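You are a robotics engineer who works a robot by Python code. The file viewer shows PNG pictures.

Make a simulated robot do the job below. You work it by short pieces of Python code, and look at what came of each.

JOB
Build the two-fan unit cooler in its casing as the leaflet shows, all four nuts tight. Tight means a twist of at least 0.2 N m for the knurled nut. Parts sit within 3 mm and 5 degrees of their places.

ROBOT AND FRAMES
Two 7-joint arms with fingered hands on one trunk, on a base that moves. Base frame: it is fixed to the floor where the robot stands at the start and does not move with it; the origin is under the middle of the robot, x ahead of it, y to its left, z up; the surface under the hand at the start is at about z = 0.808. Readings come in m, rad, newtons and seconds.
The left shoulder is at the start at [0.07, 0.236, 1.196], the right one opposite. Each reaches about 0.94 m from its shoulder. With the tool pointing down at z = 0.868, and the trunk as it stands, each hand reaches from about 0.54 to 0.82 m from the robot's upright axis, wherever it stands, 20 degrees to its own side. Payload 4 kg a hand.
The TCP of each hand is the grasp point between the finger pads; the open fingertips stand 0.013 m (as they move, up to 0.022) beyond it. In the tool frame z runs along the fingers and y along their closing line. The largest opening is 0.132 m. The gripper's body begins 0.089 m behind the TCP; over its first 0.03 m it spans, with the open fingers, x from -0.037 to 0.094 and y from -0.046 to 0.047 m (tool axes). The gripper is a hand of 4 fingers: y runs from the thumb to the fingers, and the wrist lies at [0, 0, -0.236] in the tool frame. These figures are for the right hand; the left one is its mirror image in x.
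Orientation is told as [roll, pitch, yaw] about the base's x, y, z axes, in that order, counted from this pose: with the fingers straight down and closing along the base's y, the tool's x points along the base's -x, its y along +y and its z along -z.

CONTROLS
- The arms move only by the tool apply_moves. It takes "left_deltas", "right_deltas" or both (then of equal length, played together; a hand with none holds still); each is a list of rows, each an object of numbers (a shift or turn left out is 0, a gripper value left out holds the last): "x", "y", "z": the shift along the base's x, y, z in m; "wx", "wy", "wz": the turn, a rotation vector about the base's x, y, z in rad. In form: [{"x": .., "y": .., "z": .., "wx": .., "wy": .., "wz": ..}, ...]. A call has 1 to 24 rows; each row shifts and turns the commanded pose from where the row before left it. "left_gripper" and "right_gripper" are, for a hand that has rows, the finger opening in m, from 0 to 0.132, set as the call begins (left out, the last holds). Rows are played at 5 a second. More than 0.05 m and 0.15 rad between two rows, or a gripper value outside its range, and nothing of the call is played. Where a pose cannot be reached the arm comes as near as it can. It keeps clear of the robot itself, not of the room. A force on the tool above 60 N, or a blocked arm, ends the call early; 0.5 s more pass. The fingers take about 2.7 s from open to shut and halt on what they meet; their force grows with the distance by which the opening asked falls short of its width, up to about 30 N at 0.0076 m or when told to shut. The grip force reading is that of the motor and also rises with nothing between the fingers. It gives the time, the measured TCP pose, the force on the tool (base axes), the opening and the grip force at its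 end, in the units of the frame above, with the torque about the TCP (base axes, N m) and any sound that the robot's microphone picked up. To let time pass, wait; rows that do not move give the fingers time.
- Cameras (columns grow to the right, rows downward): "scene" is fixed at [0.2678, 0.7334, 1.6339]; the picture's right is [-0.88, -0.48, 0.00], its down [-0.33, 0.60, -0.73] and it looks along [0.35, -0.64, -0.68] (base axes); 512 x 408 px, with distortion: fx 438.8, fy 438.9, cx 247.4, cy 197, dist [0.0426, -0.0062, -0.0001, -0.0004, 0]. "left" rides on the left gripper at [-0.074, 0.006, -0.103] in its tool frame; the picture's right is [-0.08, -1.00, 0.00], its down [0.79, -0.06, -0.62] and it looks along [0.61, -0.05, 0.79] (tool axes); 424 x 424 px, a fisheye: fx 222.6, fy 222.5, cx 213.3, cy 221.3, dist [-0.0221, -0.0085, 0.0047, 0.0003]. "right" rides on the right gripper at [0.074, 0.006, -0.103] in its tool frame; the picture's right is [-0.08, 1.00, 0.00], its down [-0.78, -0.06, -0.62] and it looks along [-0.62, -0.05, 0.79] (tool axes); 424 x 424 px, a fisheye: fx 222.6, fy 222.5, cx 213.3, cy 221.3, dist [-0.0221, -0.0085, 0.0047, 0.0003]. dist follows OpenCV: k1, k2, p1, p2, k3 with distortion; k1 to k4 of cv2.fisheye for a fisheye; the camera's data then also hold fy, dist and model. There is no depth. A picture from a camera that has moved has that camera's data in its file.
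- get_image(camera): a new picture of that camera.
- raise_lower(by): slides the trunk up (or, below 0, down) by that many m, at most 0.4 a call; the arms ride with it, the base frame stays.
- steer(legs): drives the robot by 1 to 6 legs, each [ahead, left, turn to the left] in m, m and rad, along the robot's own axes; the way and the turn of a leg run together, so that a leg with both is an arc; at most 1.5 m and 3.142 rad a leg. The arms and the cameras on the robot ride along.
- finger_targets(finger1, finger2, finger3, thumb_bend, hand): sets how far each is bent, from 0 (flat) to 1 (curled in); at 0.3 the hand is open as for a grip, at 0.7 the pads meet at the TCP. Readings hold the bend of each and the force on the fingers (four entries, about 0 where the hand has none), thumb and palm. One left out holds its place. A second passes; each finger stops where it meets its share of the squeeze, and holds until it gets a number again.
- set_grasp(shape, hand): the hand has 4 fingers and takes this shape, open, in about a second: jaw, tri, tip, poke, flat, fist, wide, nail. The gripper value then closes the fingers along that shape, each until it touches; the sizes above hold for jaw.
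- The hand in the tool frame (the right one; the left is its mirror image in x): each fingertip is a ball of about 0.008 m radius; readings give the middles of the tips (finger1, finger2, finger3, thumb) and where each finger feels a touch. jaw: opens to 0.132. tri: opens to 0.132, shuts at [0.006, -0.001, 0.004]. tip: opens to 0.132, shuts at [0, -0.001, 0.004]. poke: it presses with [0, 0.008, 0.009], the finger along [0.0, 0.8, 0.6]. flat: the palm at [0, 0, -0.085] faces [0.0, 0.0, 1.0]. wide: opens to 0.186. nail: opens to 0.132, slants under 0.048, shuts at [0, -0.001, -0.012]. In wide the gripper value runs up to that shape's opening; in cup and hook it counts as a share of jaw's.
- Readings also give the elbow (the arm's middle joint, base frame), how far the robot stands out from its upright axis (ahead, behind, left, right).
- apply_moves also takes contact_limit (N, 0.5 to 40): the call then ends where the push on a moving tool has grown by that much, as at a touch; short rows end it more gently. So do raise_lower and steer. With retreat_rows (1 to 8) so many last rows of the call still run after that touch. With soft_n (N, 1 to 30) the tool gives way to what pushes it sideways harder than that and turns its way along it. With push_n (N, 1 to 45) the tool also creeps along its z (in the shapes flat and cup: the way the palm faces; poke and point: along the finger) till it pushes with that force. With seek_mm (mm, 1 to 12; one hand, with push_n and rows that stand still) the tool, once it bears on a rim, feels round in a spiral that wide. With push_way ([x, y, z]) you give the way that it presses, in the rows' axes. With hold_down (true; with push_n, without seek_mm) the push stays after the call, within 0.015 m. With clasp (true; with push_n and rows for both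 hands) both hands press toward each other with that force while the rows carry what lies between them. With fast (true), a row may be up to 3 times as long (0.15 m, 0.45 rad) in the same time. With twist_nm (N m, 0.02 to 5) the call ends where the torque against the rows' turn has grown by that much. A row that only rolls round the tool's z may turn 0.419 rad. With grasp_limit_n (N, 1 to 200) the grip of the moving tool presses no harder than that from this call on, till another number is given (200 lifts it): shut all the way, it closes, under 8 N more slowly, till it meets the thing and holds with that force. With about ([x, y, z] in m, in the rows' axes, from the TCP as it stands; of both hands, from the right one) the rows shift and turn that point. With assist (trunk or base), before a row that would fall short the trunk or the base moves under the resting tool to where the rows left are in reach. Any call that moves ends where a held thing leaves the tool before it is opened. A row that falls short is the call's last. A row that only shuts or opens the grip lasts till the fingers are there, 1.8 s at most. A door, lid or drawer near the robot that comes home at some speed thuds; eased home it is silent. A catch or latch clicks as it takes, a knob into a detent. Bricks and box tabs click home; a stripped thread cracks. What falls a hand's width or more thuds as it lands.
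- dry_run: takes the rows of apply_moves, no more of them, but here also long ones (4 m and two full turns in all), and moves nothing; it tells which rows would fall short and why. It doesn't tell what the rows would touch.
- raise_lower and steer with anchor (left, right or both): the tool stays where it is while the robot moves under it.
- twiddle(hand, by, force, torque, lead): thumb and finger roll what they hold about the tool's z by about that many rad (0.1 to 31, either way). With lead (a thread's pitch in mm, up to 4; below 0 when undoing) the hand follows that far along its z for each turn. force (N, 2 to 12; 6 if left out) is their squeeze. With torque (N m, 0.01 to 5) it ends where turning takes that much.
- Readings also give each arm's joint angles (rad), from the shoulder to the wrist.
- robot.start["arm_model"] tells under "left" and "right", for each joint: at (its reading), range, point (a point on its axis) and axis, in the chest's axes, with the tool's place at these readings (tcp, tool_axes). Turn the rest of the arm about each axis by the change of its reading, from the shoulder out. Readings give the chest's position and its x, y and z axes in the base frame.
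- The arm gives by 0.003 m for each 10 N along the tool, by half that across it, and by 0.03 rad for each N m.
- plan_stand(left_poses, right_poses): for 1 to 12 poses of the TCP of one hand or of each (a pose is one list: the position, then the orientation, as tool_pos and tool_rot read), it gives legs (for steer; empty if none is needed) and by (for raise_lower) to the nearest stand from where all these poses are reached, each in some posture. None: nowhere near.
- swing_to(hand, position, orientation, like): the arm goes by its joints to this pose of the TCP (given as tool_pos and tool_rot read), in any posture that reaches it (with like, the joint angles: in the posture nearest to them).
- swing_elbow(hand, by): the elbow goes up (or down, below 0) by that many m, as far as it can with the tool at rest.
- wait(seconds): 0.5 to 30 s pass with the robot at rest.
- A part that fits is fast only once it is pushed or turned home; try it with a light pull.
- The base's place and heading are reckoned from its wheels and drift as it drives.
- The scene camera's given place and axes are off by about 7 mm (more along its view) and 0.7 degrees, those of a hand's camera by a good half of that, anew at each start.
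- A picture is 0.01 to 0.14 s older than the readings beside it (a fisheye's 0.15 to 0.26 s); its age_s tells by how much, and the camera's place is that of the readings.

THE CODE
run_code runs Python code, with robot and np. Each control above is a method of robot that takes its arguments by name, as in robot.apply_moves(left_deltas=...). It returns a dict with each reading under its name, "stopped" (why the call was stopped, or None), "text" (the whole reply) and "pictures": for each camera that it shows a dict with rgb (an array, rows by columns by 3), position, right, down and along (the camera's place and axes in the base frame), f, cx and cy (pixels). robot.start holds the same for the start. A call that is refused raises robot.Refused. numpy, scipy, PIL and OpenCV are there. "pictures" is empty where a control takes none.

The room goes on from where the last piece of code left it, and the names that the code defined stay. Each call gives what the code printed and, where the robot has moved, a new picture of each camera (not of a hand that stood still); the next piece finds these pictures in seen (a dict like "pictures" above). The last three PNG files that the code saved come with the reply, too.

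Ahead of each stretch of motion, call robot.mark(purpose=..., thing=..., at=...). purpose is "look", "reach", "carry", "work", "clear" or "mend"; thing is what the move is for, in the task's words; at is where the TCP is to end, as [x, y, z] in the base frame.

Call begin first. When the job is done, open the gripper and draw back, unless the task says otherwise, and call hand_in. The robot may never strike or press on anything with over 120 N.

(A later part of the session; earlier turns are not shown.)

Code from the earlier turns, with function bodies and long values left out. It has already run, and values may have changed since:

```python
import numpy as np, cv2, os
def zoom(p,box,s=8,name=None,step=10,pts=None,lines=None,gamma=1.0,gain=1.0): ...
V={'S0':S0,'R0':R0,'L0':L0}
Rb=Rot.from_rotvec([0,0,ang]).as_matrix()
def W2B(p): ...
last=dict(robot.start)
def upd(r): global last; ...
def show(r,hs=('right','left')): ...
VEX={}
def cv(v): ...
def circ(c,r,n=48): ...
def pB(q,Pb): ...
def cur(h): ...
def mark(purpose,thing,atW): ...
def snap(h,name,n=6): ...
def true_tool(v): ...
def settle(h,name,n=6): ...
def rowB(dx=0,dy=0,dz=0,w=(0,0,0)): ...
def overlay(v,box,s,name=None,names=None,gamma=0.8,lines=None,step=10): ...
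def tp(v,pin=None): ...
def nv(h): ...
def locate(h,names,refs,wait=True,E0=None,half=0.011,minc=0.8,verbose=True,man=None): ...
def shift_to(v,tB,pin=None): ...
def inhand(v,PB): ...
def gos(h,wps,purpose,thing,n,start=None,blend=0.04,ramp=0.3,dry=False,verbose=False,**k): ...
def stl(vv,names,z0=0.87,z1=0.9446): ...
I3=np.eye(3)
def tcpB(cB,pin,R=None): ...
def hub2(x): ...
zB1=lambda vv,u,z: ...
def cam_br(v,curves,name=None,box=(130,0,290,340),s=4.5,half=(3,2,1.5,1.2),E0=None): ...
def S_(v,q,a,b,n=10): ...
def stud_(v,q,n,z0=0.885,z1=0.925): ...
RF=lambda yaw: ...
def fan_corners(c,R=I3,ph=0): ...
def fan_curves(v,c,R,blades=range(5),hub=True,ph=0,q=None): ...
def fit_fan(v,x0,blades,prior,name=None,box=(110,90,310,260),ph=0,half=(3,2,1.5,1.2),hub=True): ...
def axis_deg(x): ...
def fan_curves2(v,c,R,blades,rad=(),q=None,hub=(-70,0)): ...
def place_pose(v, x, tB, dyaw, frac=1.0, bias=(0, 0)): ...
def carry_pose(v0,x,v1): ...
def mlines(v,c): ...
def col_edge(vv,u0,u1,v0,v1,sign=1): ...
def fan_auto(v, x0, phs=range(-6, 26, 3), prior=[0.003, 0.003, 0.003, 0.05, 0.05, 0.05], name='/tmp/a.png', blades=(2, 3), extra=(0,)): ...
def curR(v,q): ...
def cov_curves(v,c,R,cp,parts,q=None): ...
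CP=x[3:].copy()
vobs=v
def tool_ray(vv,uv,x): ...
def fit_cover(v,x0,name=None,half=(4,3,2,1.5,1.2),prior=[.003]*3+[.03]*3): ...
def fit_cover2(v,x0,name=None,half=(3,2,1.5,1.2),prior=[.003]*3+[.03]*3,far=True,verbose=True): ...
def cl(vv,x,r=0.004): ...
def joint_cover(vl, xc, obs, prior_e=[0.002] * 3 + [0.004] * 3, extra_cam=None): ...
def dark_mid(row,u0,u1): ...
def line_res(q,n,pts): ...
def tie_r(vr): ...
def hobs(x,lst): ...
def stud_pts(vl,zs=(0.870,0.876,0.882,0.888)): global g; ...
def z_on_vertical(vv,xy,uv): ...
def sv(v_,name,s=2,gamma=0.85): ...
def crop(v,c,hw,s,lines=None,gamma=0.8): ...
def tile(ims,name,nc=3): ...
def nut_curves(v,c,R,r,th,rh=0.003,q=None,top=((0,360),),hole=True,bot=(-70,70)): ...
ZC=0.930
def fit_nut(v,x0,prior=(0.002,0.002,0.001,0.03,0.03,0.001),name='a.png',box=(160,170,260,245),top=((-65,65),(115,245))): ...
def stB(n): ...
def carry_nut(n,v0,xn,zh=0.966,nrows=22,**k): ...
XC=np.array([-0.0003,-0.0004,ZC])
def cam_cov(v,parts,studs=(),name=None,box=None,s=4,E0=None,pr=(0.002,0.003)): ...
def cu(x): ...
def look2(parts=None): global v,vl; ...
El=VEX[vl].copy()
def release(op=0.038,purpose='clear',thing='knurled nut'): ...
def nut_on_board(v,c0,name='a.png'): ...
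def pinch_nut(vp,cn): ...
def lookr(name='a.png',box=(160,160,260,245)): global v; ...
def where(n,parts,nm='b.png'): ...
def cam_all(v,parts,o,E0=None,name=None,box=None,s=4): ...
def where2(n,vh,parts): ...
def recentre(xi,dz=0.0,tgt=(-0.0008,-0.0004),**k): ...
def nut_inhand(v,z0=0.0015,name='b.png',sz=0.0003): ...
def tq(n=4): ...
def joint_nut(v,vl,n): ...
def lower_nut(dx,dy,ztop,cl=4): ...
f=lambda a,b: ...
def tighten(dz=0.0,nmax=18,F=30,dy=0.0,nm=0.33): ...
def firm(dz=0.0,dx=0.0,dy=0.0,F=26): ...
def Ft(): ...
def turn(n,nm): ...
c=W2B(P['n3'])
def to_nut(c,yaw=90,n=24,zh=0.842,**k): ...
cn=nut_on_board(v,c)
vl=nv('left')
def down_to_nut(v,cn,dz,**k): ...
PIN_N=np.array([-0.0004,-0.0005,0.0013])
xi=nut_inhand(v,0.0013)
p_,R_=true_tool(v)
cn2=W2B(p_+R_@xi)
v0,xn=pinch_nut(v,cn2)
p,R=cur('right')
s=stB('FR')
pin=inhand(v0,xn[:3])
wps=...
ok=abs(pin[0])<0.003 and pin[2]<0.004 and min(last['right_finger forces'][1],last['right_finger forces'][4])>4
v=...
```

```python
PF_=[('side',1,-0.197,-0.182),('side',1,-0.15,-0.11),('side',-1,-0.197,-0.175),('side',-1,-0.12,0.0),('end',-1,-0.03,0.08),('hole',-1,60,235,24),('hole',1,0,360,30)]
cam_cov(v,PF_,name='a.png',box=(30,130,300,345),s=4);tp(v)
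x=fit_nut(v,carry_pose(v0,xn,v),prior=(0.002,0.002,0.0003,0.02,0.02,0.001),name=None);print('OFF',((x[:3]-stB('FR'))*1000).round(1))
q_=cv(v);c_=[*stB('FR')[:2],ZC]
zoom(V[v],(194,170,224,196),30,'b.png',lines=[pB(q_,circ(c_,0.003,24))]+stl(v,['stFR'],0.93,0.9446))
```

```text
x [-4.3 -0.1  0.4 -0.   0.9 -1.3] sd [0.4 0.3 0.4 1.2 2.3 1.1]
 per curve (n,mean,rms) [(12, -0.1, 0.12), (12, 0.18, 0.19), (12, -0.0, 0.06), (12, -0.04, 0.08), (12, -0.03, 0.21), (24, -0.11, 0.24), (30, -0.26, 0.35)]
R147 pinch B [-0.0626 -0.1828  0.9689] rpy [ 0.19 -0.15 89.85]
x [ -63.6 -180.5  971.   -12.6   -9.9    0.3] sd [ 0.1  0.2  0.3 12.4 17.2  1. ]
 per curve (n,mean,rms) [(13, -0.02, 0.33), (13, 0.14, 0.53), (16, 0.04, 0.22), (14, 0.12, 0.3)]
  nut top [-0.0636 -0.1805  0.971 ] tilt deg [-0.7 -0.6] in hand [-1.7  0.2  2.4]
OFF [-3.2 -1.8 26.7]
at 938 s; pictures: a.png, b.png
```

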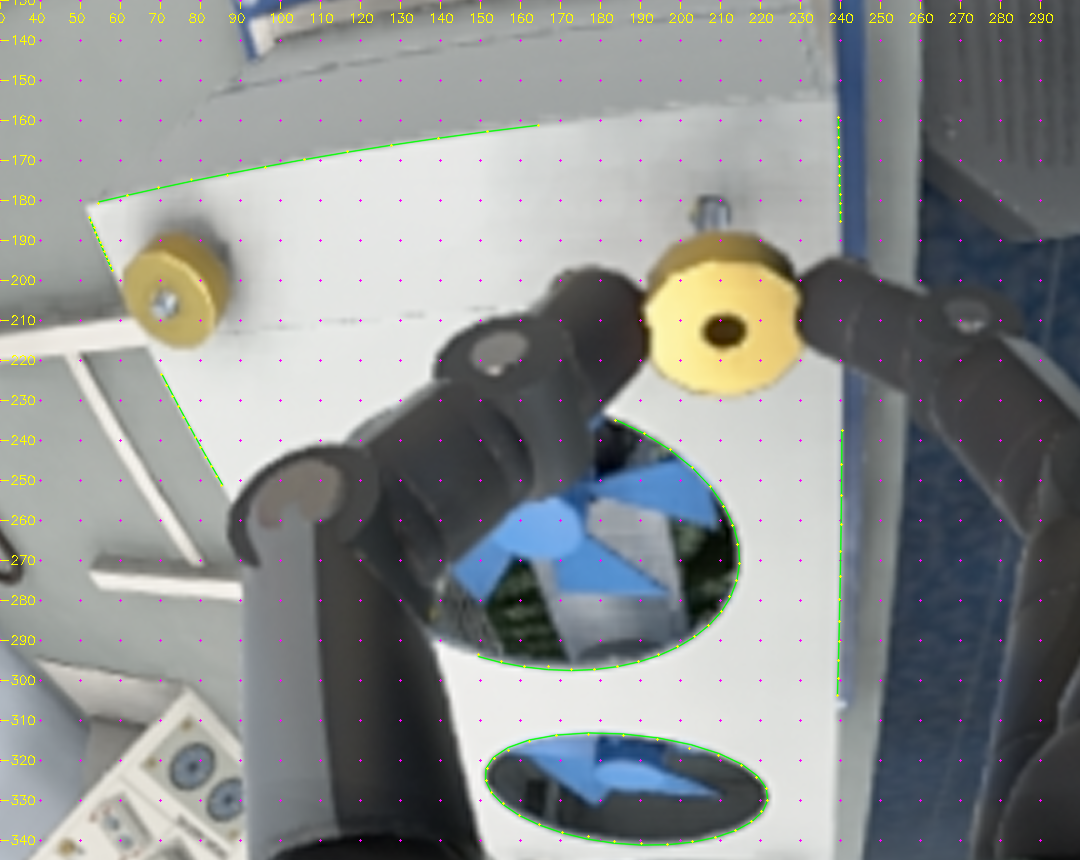

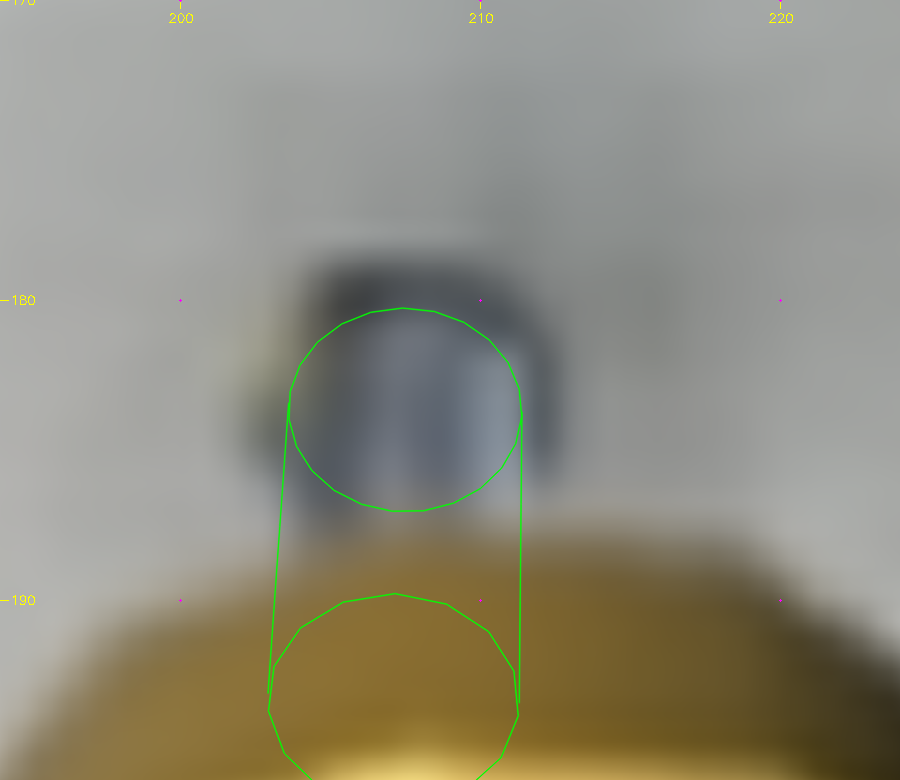

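```python
vh=v
p,R=cur('right');mark('carry','knurled nut',p+Rb@np.array([0.003,0.0018,-0.026]))
r=upd(robot.apply_moves(right_deltas=[rowB(0.0016,0.001,-0.003),rowB(0.001,0.0006,-0.004),rowB(dz=-0.003),rowB(dz=-0.0015)]));show(r,('right',));print('went',(W2B(cur('right')[0])-W2B(p)).round(4))
lookr()
cam_cov(v,PF_,name='b.png',box=(30,130,300,345),s=4);tp(v)
x=fit_nut(v,carry_pose(v0,xn,v),prior=(0.002,0.002,0.0003,0.02,0.02,0.001),name=None);print('OFF',((x[:3]-stB('FR'))*1000).round(1))
```

```text
t 939.1 stopped: None
  right B [-0.0575 -0.1801  0.96  ] rpyB [ 0.16 -0.16 89.95] F [0.5, 0.2, -0.4] T [0.01, 0.04, 0.04] open 0.0209 gf 6.6
     q [1.915, 0.897, -2.037, 2.407, -1.281, 0.0, -0.005] bend [0.27, 0.64, 0.26, 0.64] ff [0.1, 5.8, 0.0, 0.1, 5.8, 0.0]
  | right_touch: [-, [-0.0014, 0.013, 0.0051], -, [0.001, -0.0117, 0.0033]] | right joints allow a turn about the tool's z of: [2.967, -2.967]
went [ 0.002   0.0001 -0.013 ]
[-0.25  0.12 -0.4 ] [-0.01, -0.02, -0.01] [0.0, 5.9, 0.0, 0.1, 5.9, 0.0]
x [-4.1  1.   1.7 -0.9  0.7 -3.2] sd [0.4 0.3 0.4 1.2 2.2 1.1]
 per curve (n,mean,rms) [(12, -0.15, 0.15), (12, 0.2, 0.21), (12, 0.1, 0.13), (12, -0.29, 0.41), (12, -0.02, 0.12), (24, -0.09, 0.3), (26, -0.29, 0.37)]
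R148 pinch B [-0.0608 -0.1818  0.9571] rpy [ 0.19 -0.09 89.77]
x [ -61.6 -179.4  959.1  -24.4  -19.6   -1.2] sd [ 0.1  0.2  0.3 12.3 15.2  1. ]
 per curve (n,mean,rms) [(12, 0.01, 0.25), (13, -0.03, 0.39), (16, 0.11, 0.3), (14, 0.06, 0.41)]
  nut top [-0.0616 -0.1794  0.9591] tilt deg [-1.4 -1.1] in hand [-1.7 -0.   2.5]
OFF [-1.2 -0.7 14.8]
at 940 s; pictures: scene, right, a.png, b.png
```

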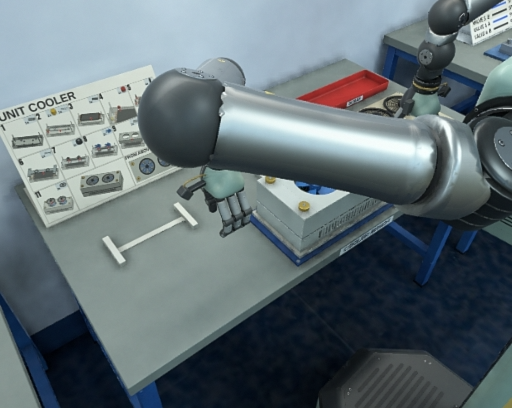

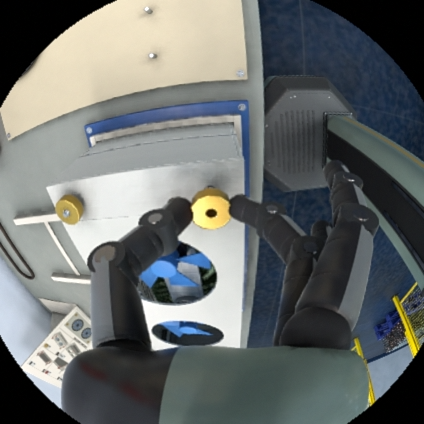

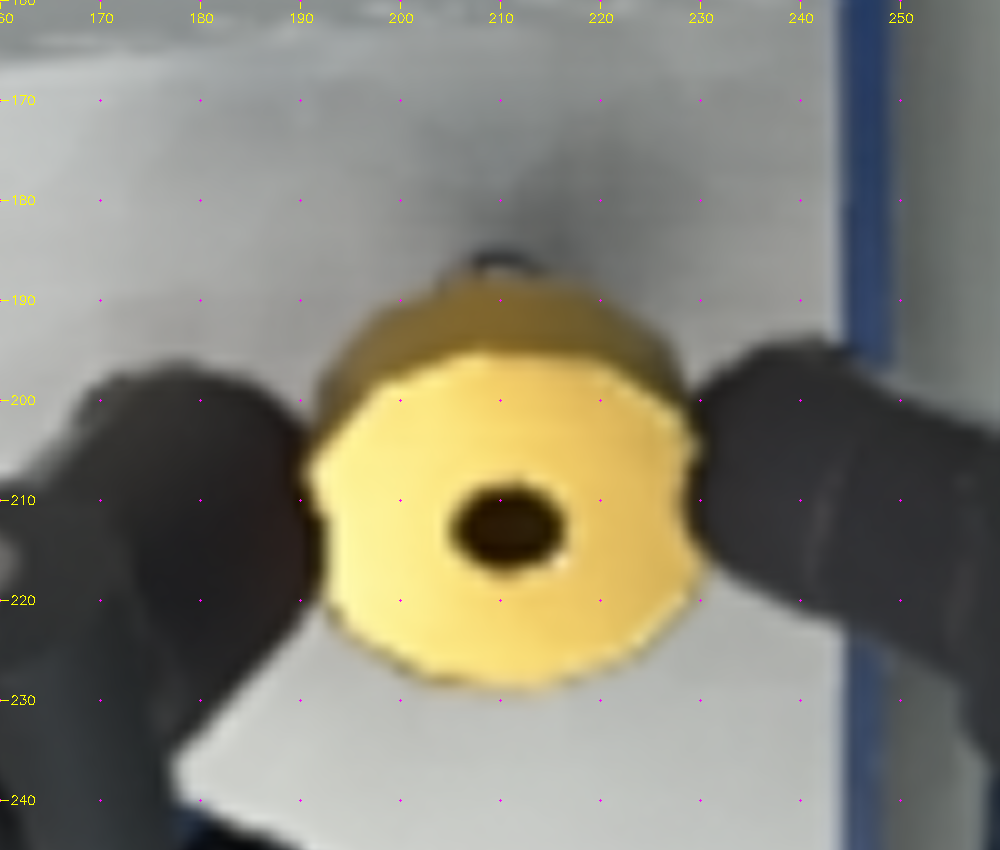

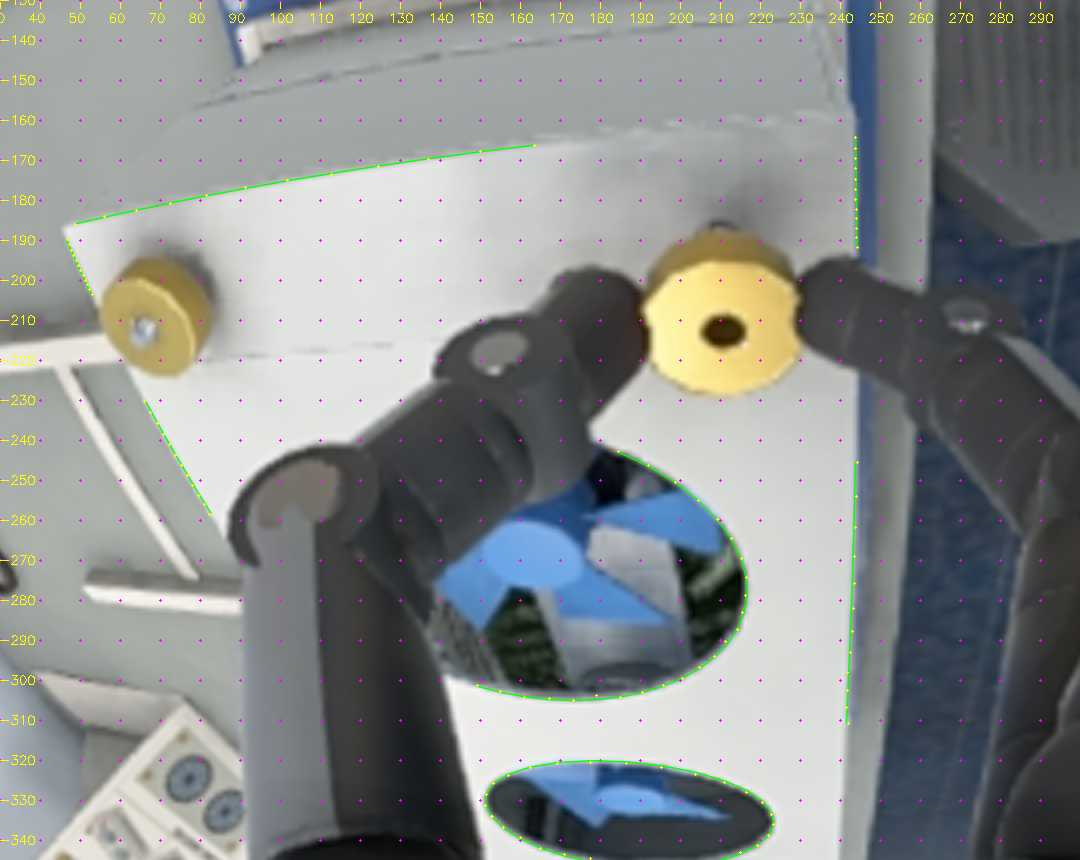

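```python
p,R=cur('right')
rows=[rowB(0.0008,0.0007,-0.001),rowB(dz=-0.001)]+[rowB(dz=-0.0012)]*2+[rowB(dz=-0.002)]*3+[rowB(dz=-0.001)]*4
r=upd(robot.apply_moves(right_deltas=rows,contact_limit=4));show(r,('right',));print('went',(W2B(cur('right')[0])-W2B(p)).round(4))
lookr();print(Ft())
```

```text
t 941.0 stopped: stopped in row 5 (right hand): the force on the tool changed by as much as was asked; the commanded pose now lies on the row's line, as far along as the tool got
  right B [-0.0567 -0.1779  0.9585] rpyB [ 0.16 -0.19 89.78] F [-0.4, 0.1, 1.6] T [0.0, 0.02, -0.03] open 0.0179 gf 7.1
     q [1.913, 0.888, -2.056, 2.398, -1.265, -0.01, -0.009] bend [0.27, 0.66, 0.26, 0.65] ff [0.1, 5.4, 0.0, 0.0, 4.9, 0.0]
  | right_touch: [-, [0.0006, 0.0113, 0.0036], -, [-0.0001, -0.0115, 0.0023]] | right joints allow a turn about the tool's z of: [2.967, -2.967] | stopped in row 5 (right hand): the force on the tool changed by as much as was asked; the commanded pose now lies on the row's line, as far along as the tool got
went [ 0.001   0.0023 -0.0015]
[-0.42  0.08  0.39] [-0.01, 0.04, -0.01] [0.0, 5.4, 0.0, 0.0, 4.8, 0.0]
[-0.1  0.4 -0.4]
at 942 s; pictures: scene, right, a.png
```

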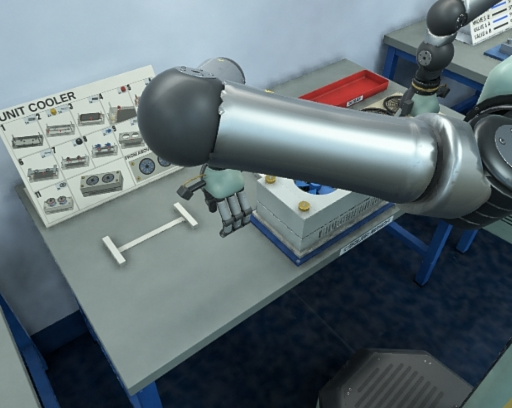

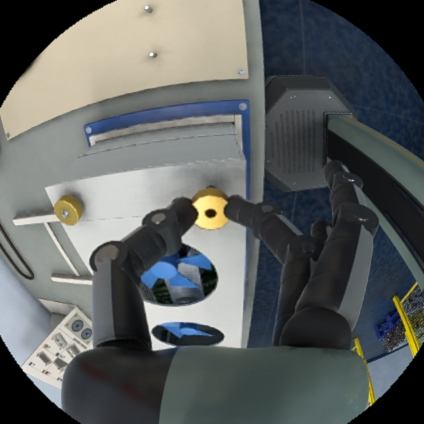

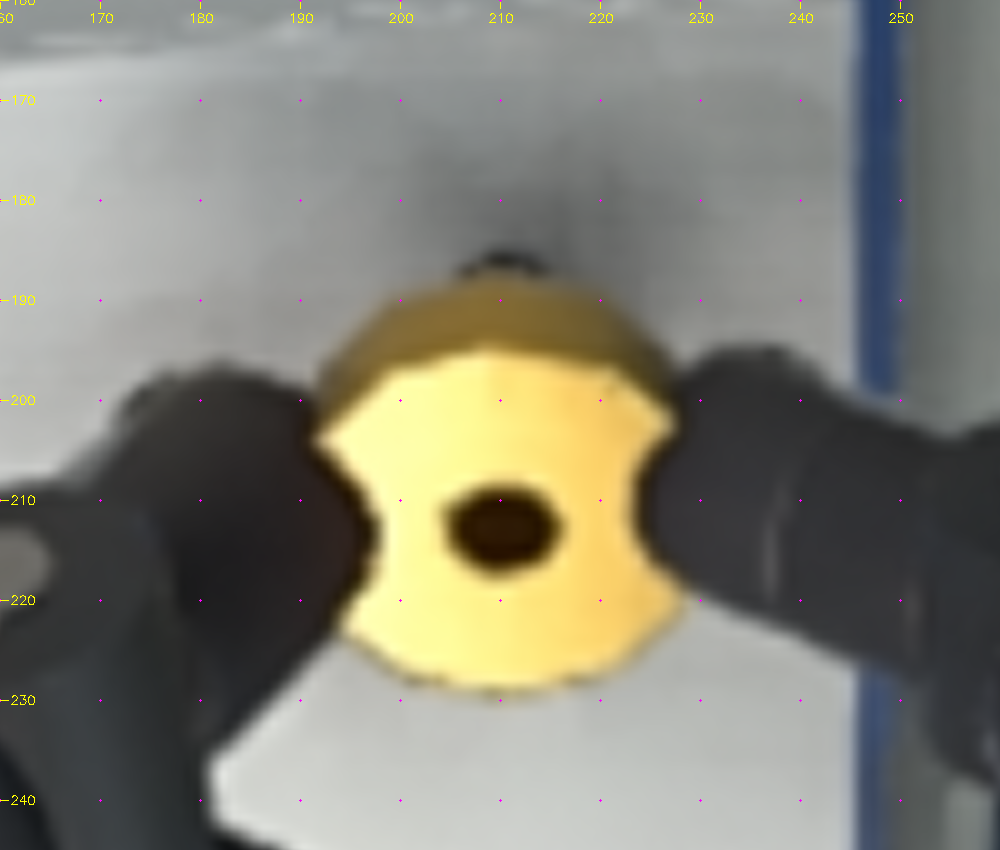

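```python
cam_cov(v,PF_);tp(v)
x=fit_nut(v,carry_pose(v0,xn,v),prior=(0.002,0.002,0.0003,0.02,0.02,0.001),top=((-55,55),(125,235)),name='b.png');print('OFF',((x[:3]-stB('FR'))*1000).round(1))
q_=cv(v);zoom(V[v],(194,174,224,196),30,'a.png',lines=[pB(q_,circ(c_,0.003,24)),pB(q_,circ(c_,0.004,24))])
```

```text
x [-4.5 -0.4  1.2 -0.8  1.9  0.1] sd [0.4 0.3 0.4 1.2 2.3 1.2]
 per curve (n,mean,rms) [(12, -0.14, 0.15), (12, 0.19, 0.2), (12, 0.03, 0.21), (12, -0.28, 0.39), (12, -0.04, 0.11), (24, -0.11, 0.3), (26, -0.28, 0.37)]
R149 pinch B [-0.0599 -0.1808  0.9548] rpy [ 0.25 -0.1  89.8 ]
x [ -60.3 -178.5  956.9  -15.9  -20.4   -0.6] sd [ 0.1  0.2  0.3 11.7 15.5  1. ]
 per curve (n,mean,rms) [(11, -0.01, 0.18), (11, -0.02, 0.23), (16, 0.12, 0.22), (14, 0.17, 0.46)]
  nut top [-0.0603 -0.1785  0.9569] tilt deg [-0.9 -1.2] in hand [-1.6 -0.4  2.4]
OFF [ 0.1  0.1 12.5]
at 942 s; pictures: b.png, a.png
```

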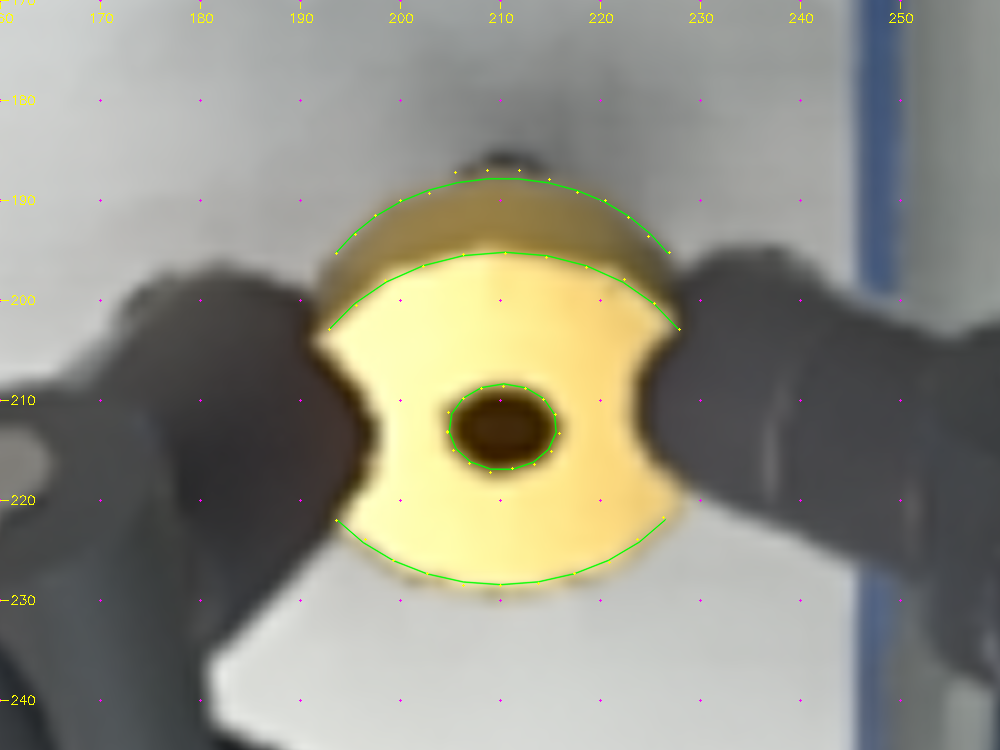

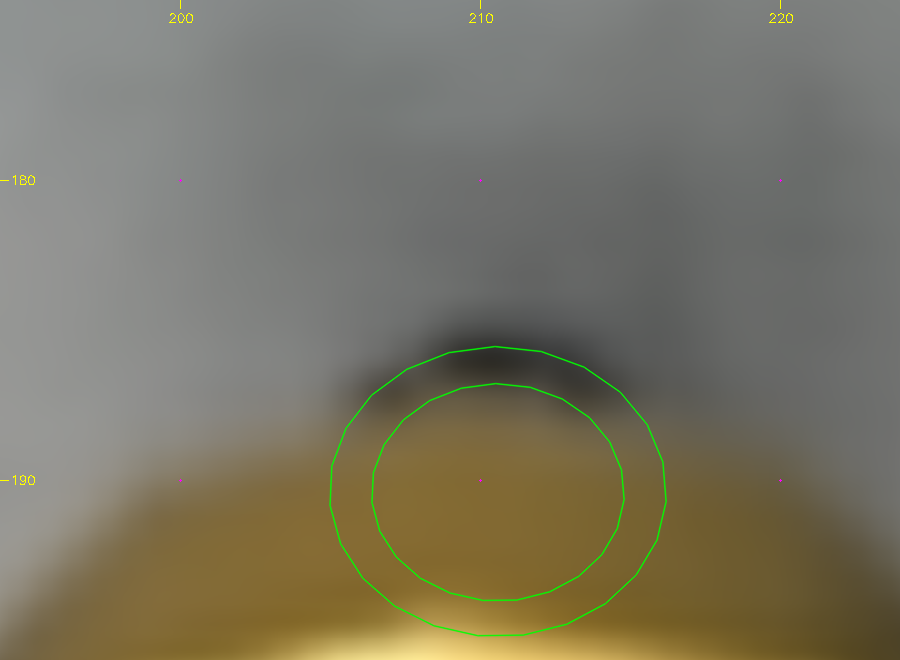

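```python
p,R=cur('right')
rows=[rowB(dz=-0.0008)]*3+[rowB(dz=-0.002)]*3+[rowB(dz=-0.001)]*4
r=upd(robot.apply_moves(right_deltas=rows,contact_limit=4.5));show(r,('right',));print('went',(W2B(cur('right')[0])-W2B(p)).round(4))
lookr();print(Ft())
```

```text
t 943.7 stopped: None
  right B [-0.0575 -0.1787  0.9466] rpyB [ 0.21 -0.2  89.93] F [-1.2, 0.8, 2.5] T [0.02, 0.04, -0.03] open 0.0171 gf 7.1
     q [1.881, 0.883, -2.066, 2.384, -1.251, -0.044, -0.021] bend [0.27, 0.66, 0.26, 0.65] ff [0.0, 6.0, 0.0, 0.0, 4.5, 0.0]
  | right_touch: [-, [0.0, 0.0116, 0.0038], -, [0.0002, -0.0126, 0.0036]] | right joints allow a turn about the tool's z of: [2.967, -2.967]
went [-0.0009 -0.0009 -0.0116]
[-1.73  0.38  3.01] [0.02, 0.02, -0.01] [0.0, 6.2, 0.0, 0.0, 4.5, 0.1]
[-0.4  1.7 -3. ]
at 944 s; pictures: scene, right, a.png
```

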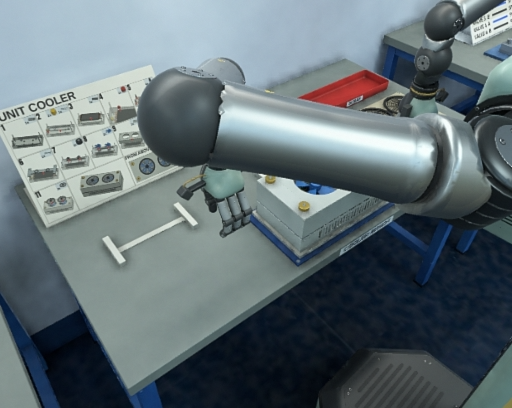

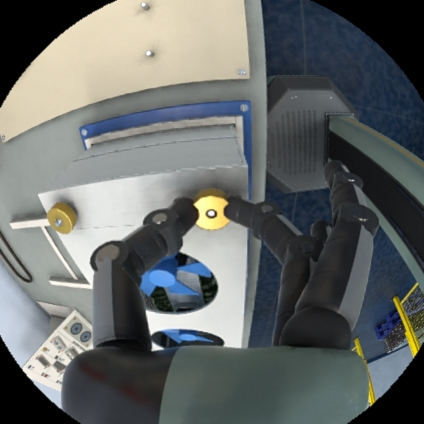

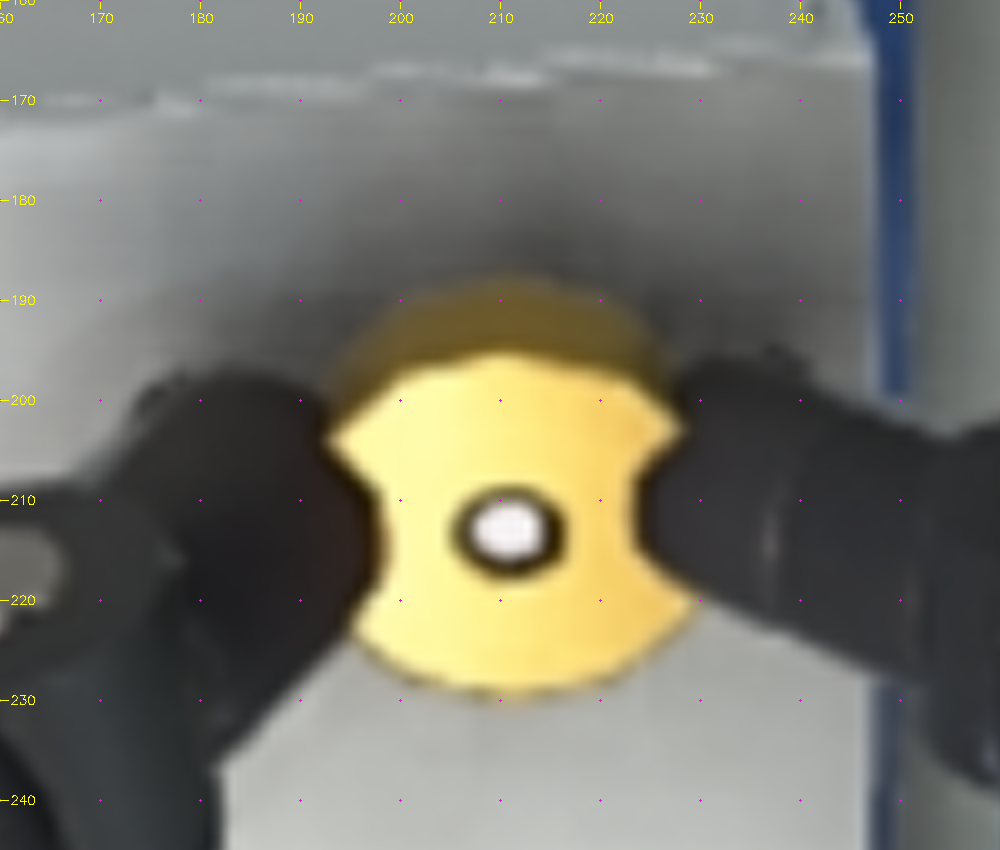

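```python
p,R=cur('right');mark('work','knurled nut',p+np.array([0,0,-0.004]))
r=upd(robot.twiddle(hand='right',by=31,lead=1.0,torque=0.09,force=9));show(r,('right',))
lookr();xi=nut_inhand(v,0.0016)
```

```text
t 1006.4 stopped: None
  right B [-0.0593 -0.1756  0.9434] rpyB [ -0.62   0.39 -60.93] F [0.2, 0.5, 0.7] T [0.03, -0.03, 0.02] open 0.0253 gf 0.0
     q [1.602, 0.93, -1.726, 2.37, -1.466, -0.07, 2.601] bend [0.04, 0.62, 0.03, 0.62] ff [0.1, 0.1, 0.1, 0.1, 0.0, 0.0]
  | left_mean force: [0.12, 0.13, 0.1] | right_mean force: [0.1, -0.05, 0.07] | fingers rolled: 18.326 | strokes: 7
[ 0.19 -0.22  1.73] [-0.02, 0.02, 0.01] [0.1, 0.1, 0.0, 0.1, 0.0, 0.0]
x [-1.4 -0.3  1.8] sd [0.3 0.1 0.4]
 per curve (n,mean,rms) [(14, -0.2, 0.31), (14, -0.21, 0.28), (14, 0.01, 0.31)]
at 1007 s; pictures: scene, right, a.png, b.png
```

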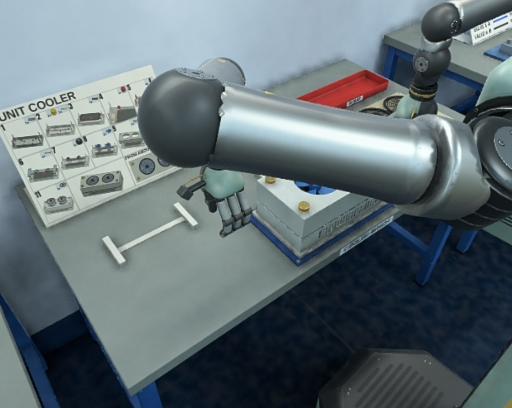

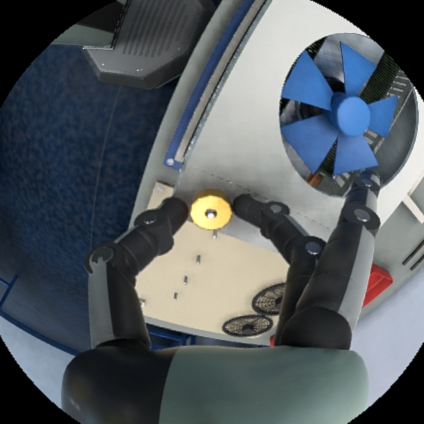

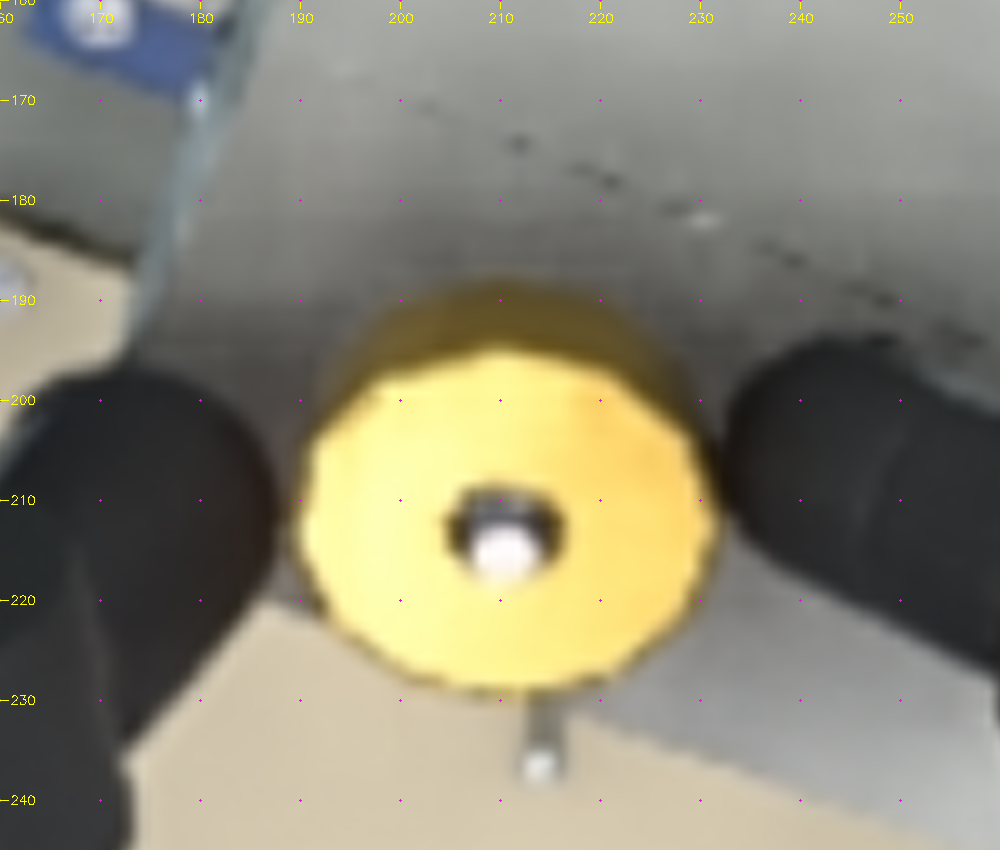

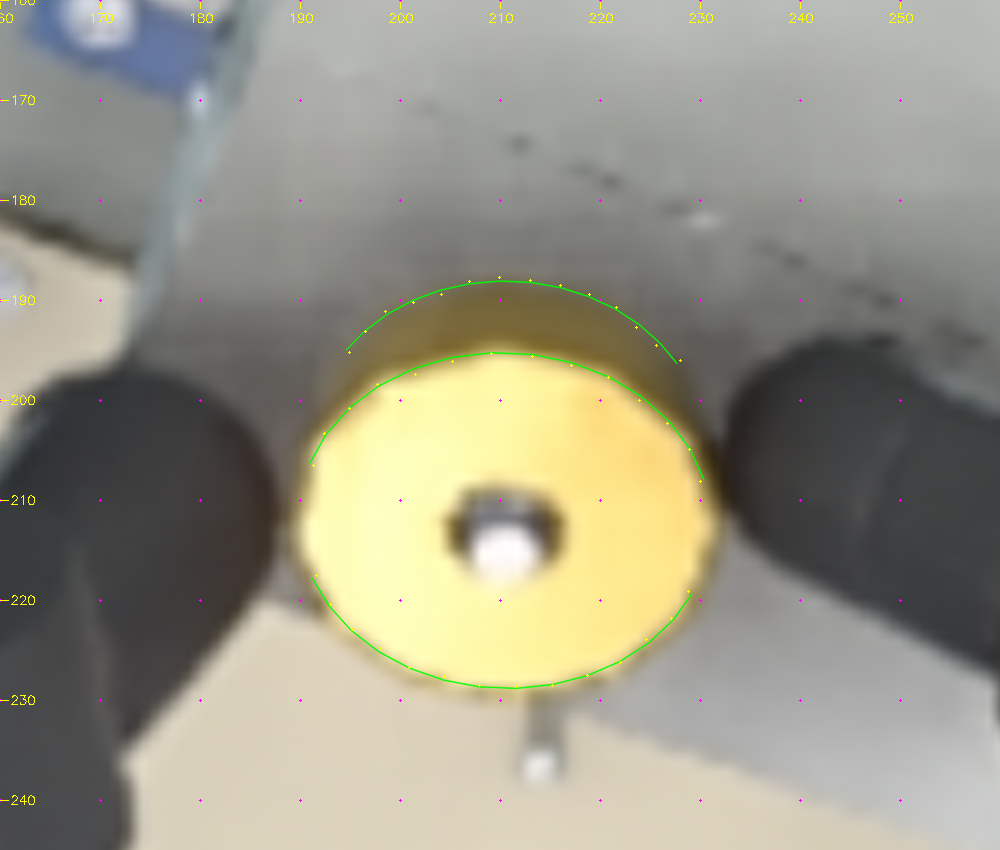

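```python
r=upd(robot.twiddle(hand='right',by=10,lead=1.0,torque=0.09,force=9));show(r,('right',))
lookr();xi=nut_inhand(v,0.0016)
```

```text
t 1051.9 stopped: None
  right B [-0.057  -0.1775  0.9427] rpyB [ 0.82 -0.22 85.94] F [-0.3, 1.3, 0.8] T [0.0, 0.02, 0.02] open 0.0213 gf 0.1
     q [1.592, 0.937, -1.714, 2.367, -1.47, -0.07, 0.028] bend [0.19, 0.63, 0.17, 0.63] ff [0.0, 1.4, 0.1, 0.1, 1.6, 0.0]
  | left_mean force: [-0.16, -0.05, -0.17] | right_mean force: [-0.14, 0.11, 0.0] | right_touch: [-, [-0.0004, 0.013, 0.0049], -, [0.0009, -0.0126, 0.0032]] | fingers rolled: 10.001 | strokes: 5
[0.6  0.29 0.49] [-0.02, 0.02, -0.01] [0.0, 2.0, 0.0, 0.0, 2.6, 0.0]
x [-0.3  0.1  2.7] sd [0.4 0.1 0.7]
 per curve (n,mean,rms) [(14, -0.14, 0.38), (14, -0.38, 0.47), (14, -0.15, 0.4)]
at 1052 s; pictures: scene, right, a.png, b.png
```

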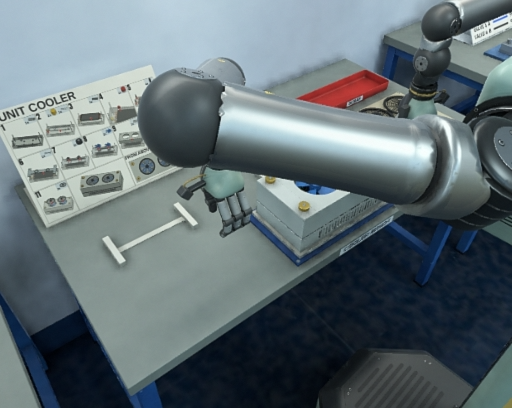

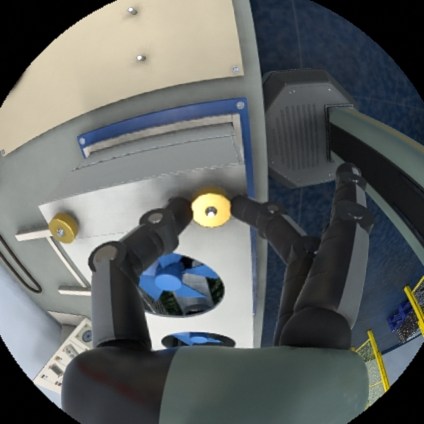

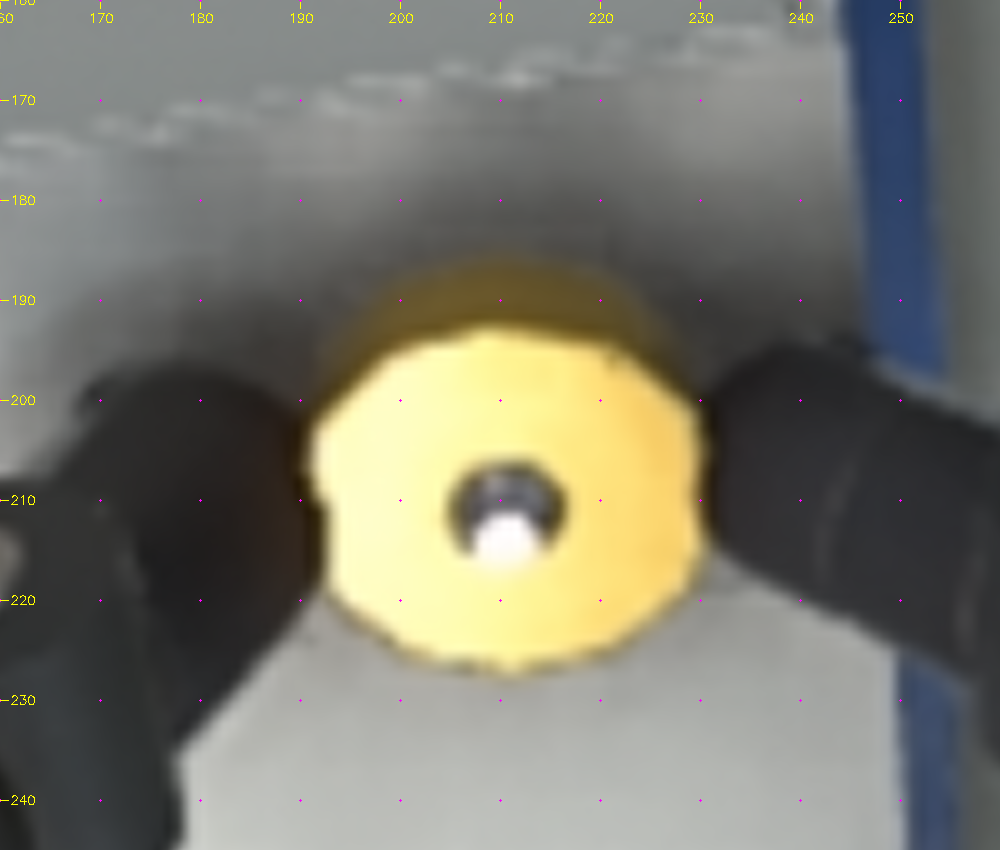

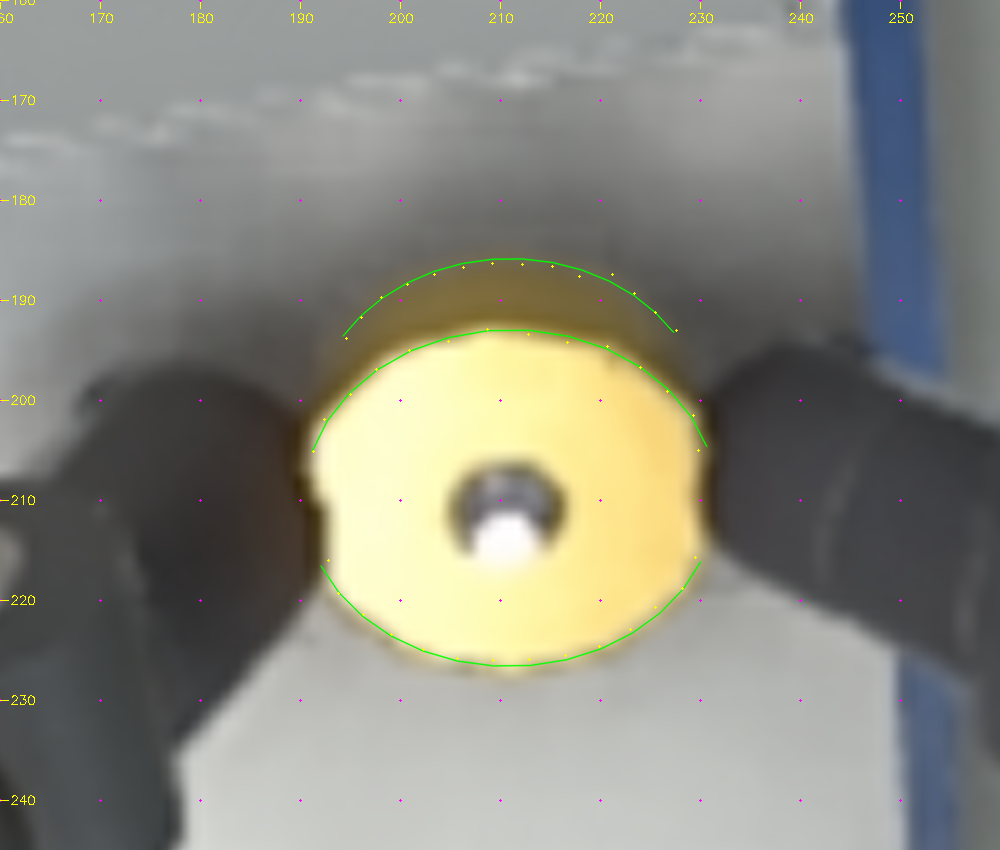

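```python
firm(dz=-0.0008,dx=-0.0003,dy=0.0004)
if np.hypot(*Ft()[:2])<5 and abs(Ft()[2])<5: turn(7,0.3)
else: lookr()
```

```text
t 1053.8 stopped: None
  right B [-0.0562 -0.1772  0.9421] rpyB [ 0.81 -0.25 86.01] F [-0.2, -1.1, 1.0] T [-0.02, 0.05, 0.01] open 0.019 gf 26.4
     q [1.62, 0.934, -1.752, 2.367, -1.445, -0.07, 0.028] bend [0.16, 0.68, 0.25, 0.65] ff [0.1, 21.6, 0.0, 0.0, 21.7, 0.0]
  | left_mean force: [0.17, -0.22, -0.34] | right_mean force: [0.15, -0.49, 0.16] | right_touch: [-, [0.0, 0.0118, 0.0033], -, [0.0, -0.012, 0.0017]] | right joints allow a turn about the tool's z of: [2.967, -2.967]
F tool [ 0.4 -0.4 -0.2]
t 1055.7 stopped: None
  right B [-0.0582 -0.1766  0.9426] rpyB [ 0.94  0.15 67.96] F [0.8, -1.6, -0.8] T [0.04, 0.05, 0.12] open 0.0178 gf 26.1
     q [1.838, 0.895, -2.005, 2.377, -1.29, -0.031, 0.36] bend [0.26, 0.68, 0.27, 0.65] ff [0.0, 21.3, 0.0, 0.1, 22.7, 0.0]
  | right_touch: [-, [-0.0005, 0.0124, 0.0029], -, [0.0002, -0.0114, 0.0025]] | right joints allow a turn about the tool's z of: [2.618, -3.316]
[1.27 0.35 0.18] [0.0, 0.0, 0.08] [0.0, 21.6, 0.1, 0.1, 22.6, 0.0]
F tool [-0.8 -1.  -0.2]
at 1056 s; pictures: scene, right, a.png
```

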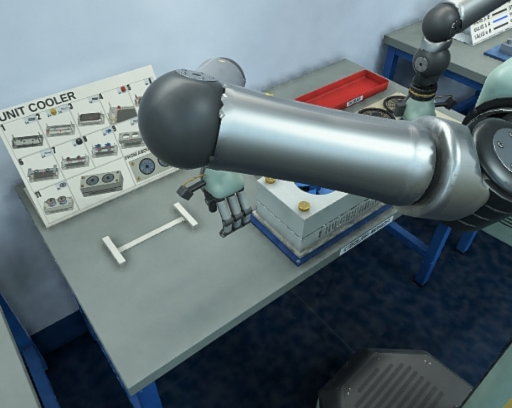

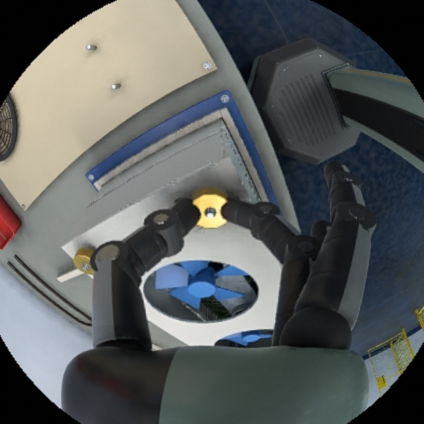

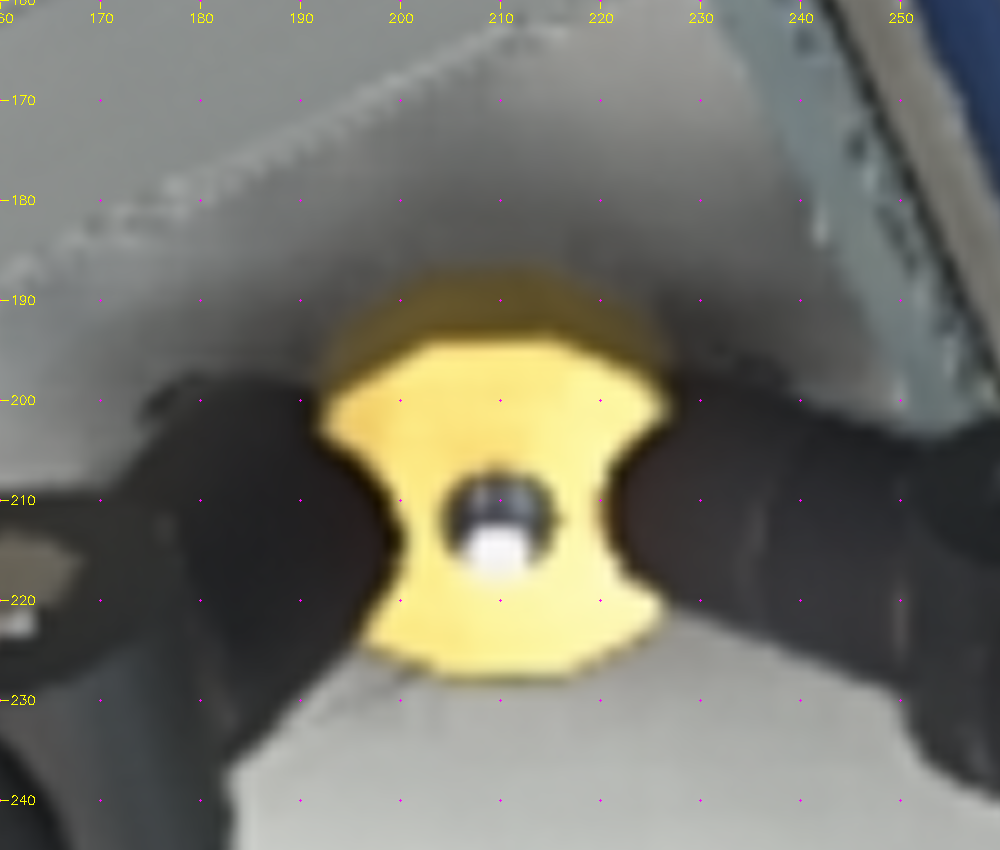

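```python
turn(5,0.23)
```

```text
t 1058.1 stopped: None
  right B [-0.0573 -0.177   0.9435] rpyB [ 1.02  0.06 54.99] F [1.2, 0.4, -0.8] T [0.02, 0.02, 0.2] open 0.0176 gf 26.0
     q [1.824, 0.906, -1.99, 2.381, -1.297, -0.037, 0.579] bend [0.26, 0.68, 0.27, 0.65] ff [0.0, 21.7, 0.0, 0.1, 22.5, 0.0]
  | right_touch: [-, [-0.0004, 0.012, 0.0029], -, [0.0004, -0.0124, 0.0017]] | right joints allow a turn about the tool's z of: [2.443, -3.491]
[ 1.15  0.21 -0.44] [0.06, -0.02, 0.18] [0.0, 21.7, 0.0, 0.1, 22.7, 0.1]
F tool [-0.8 -0.8  0.4]
at 1059 s; pictures: scene, right, a.png
```

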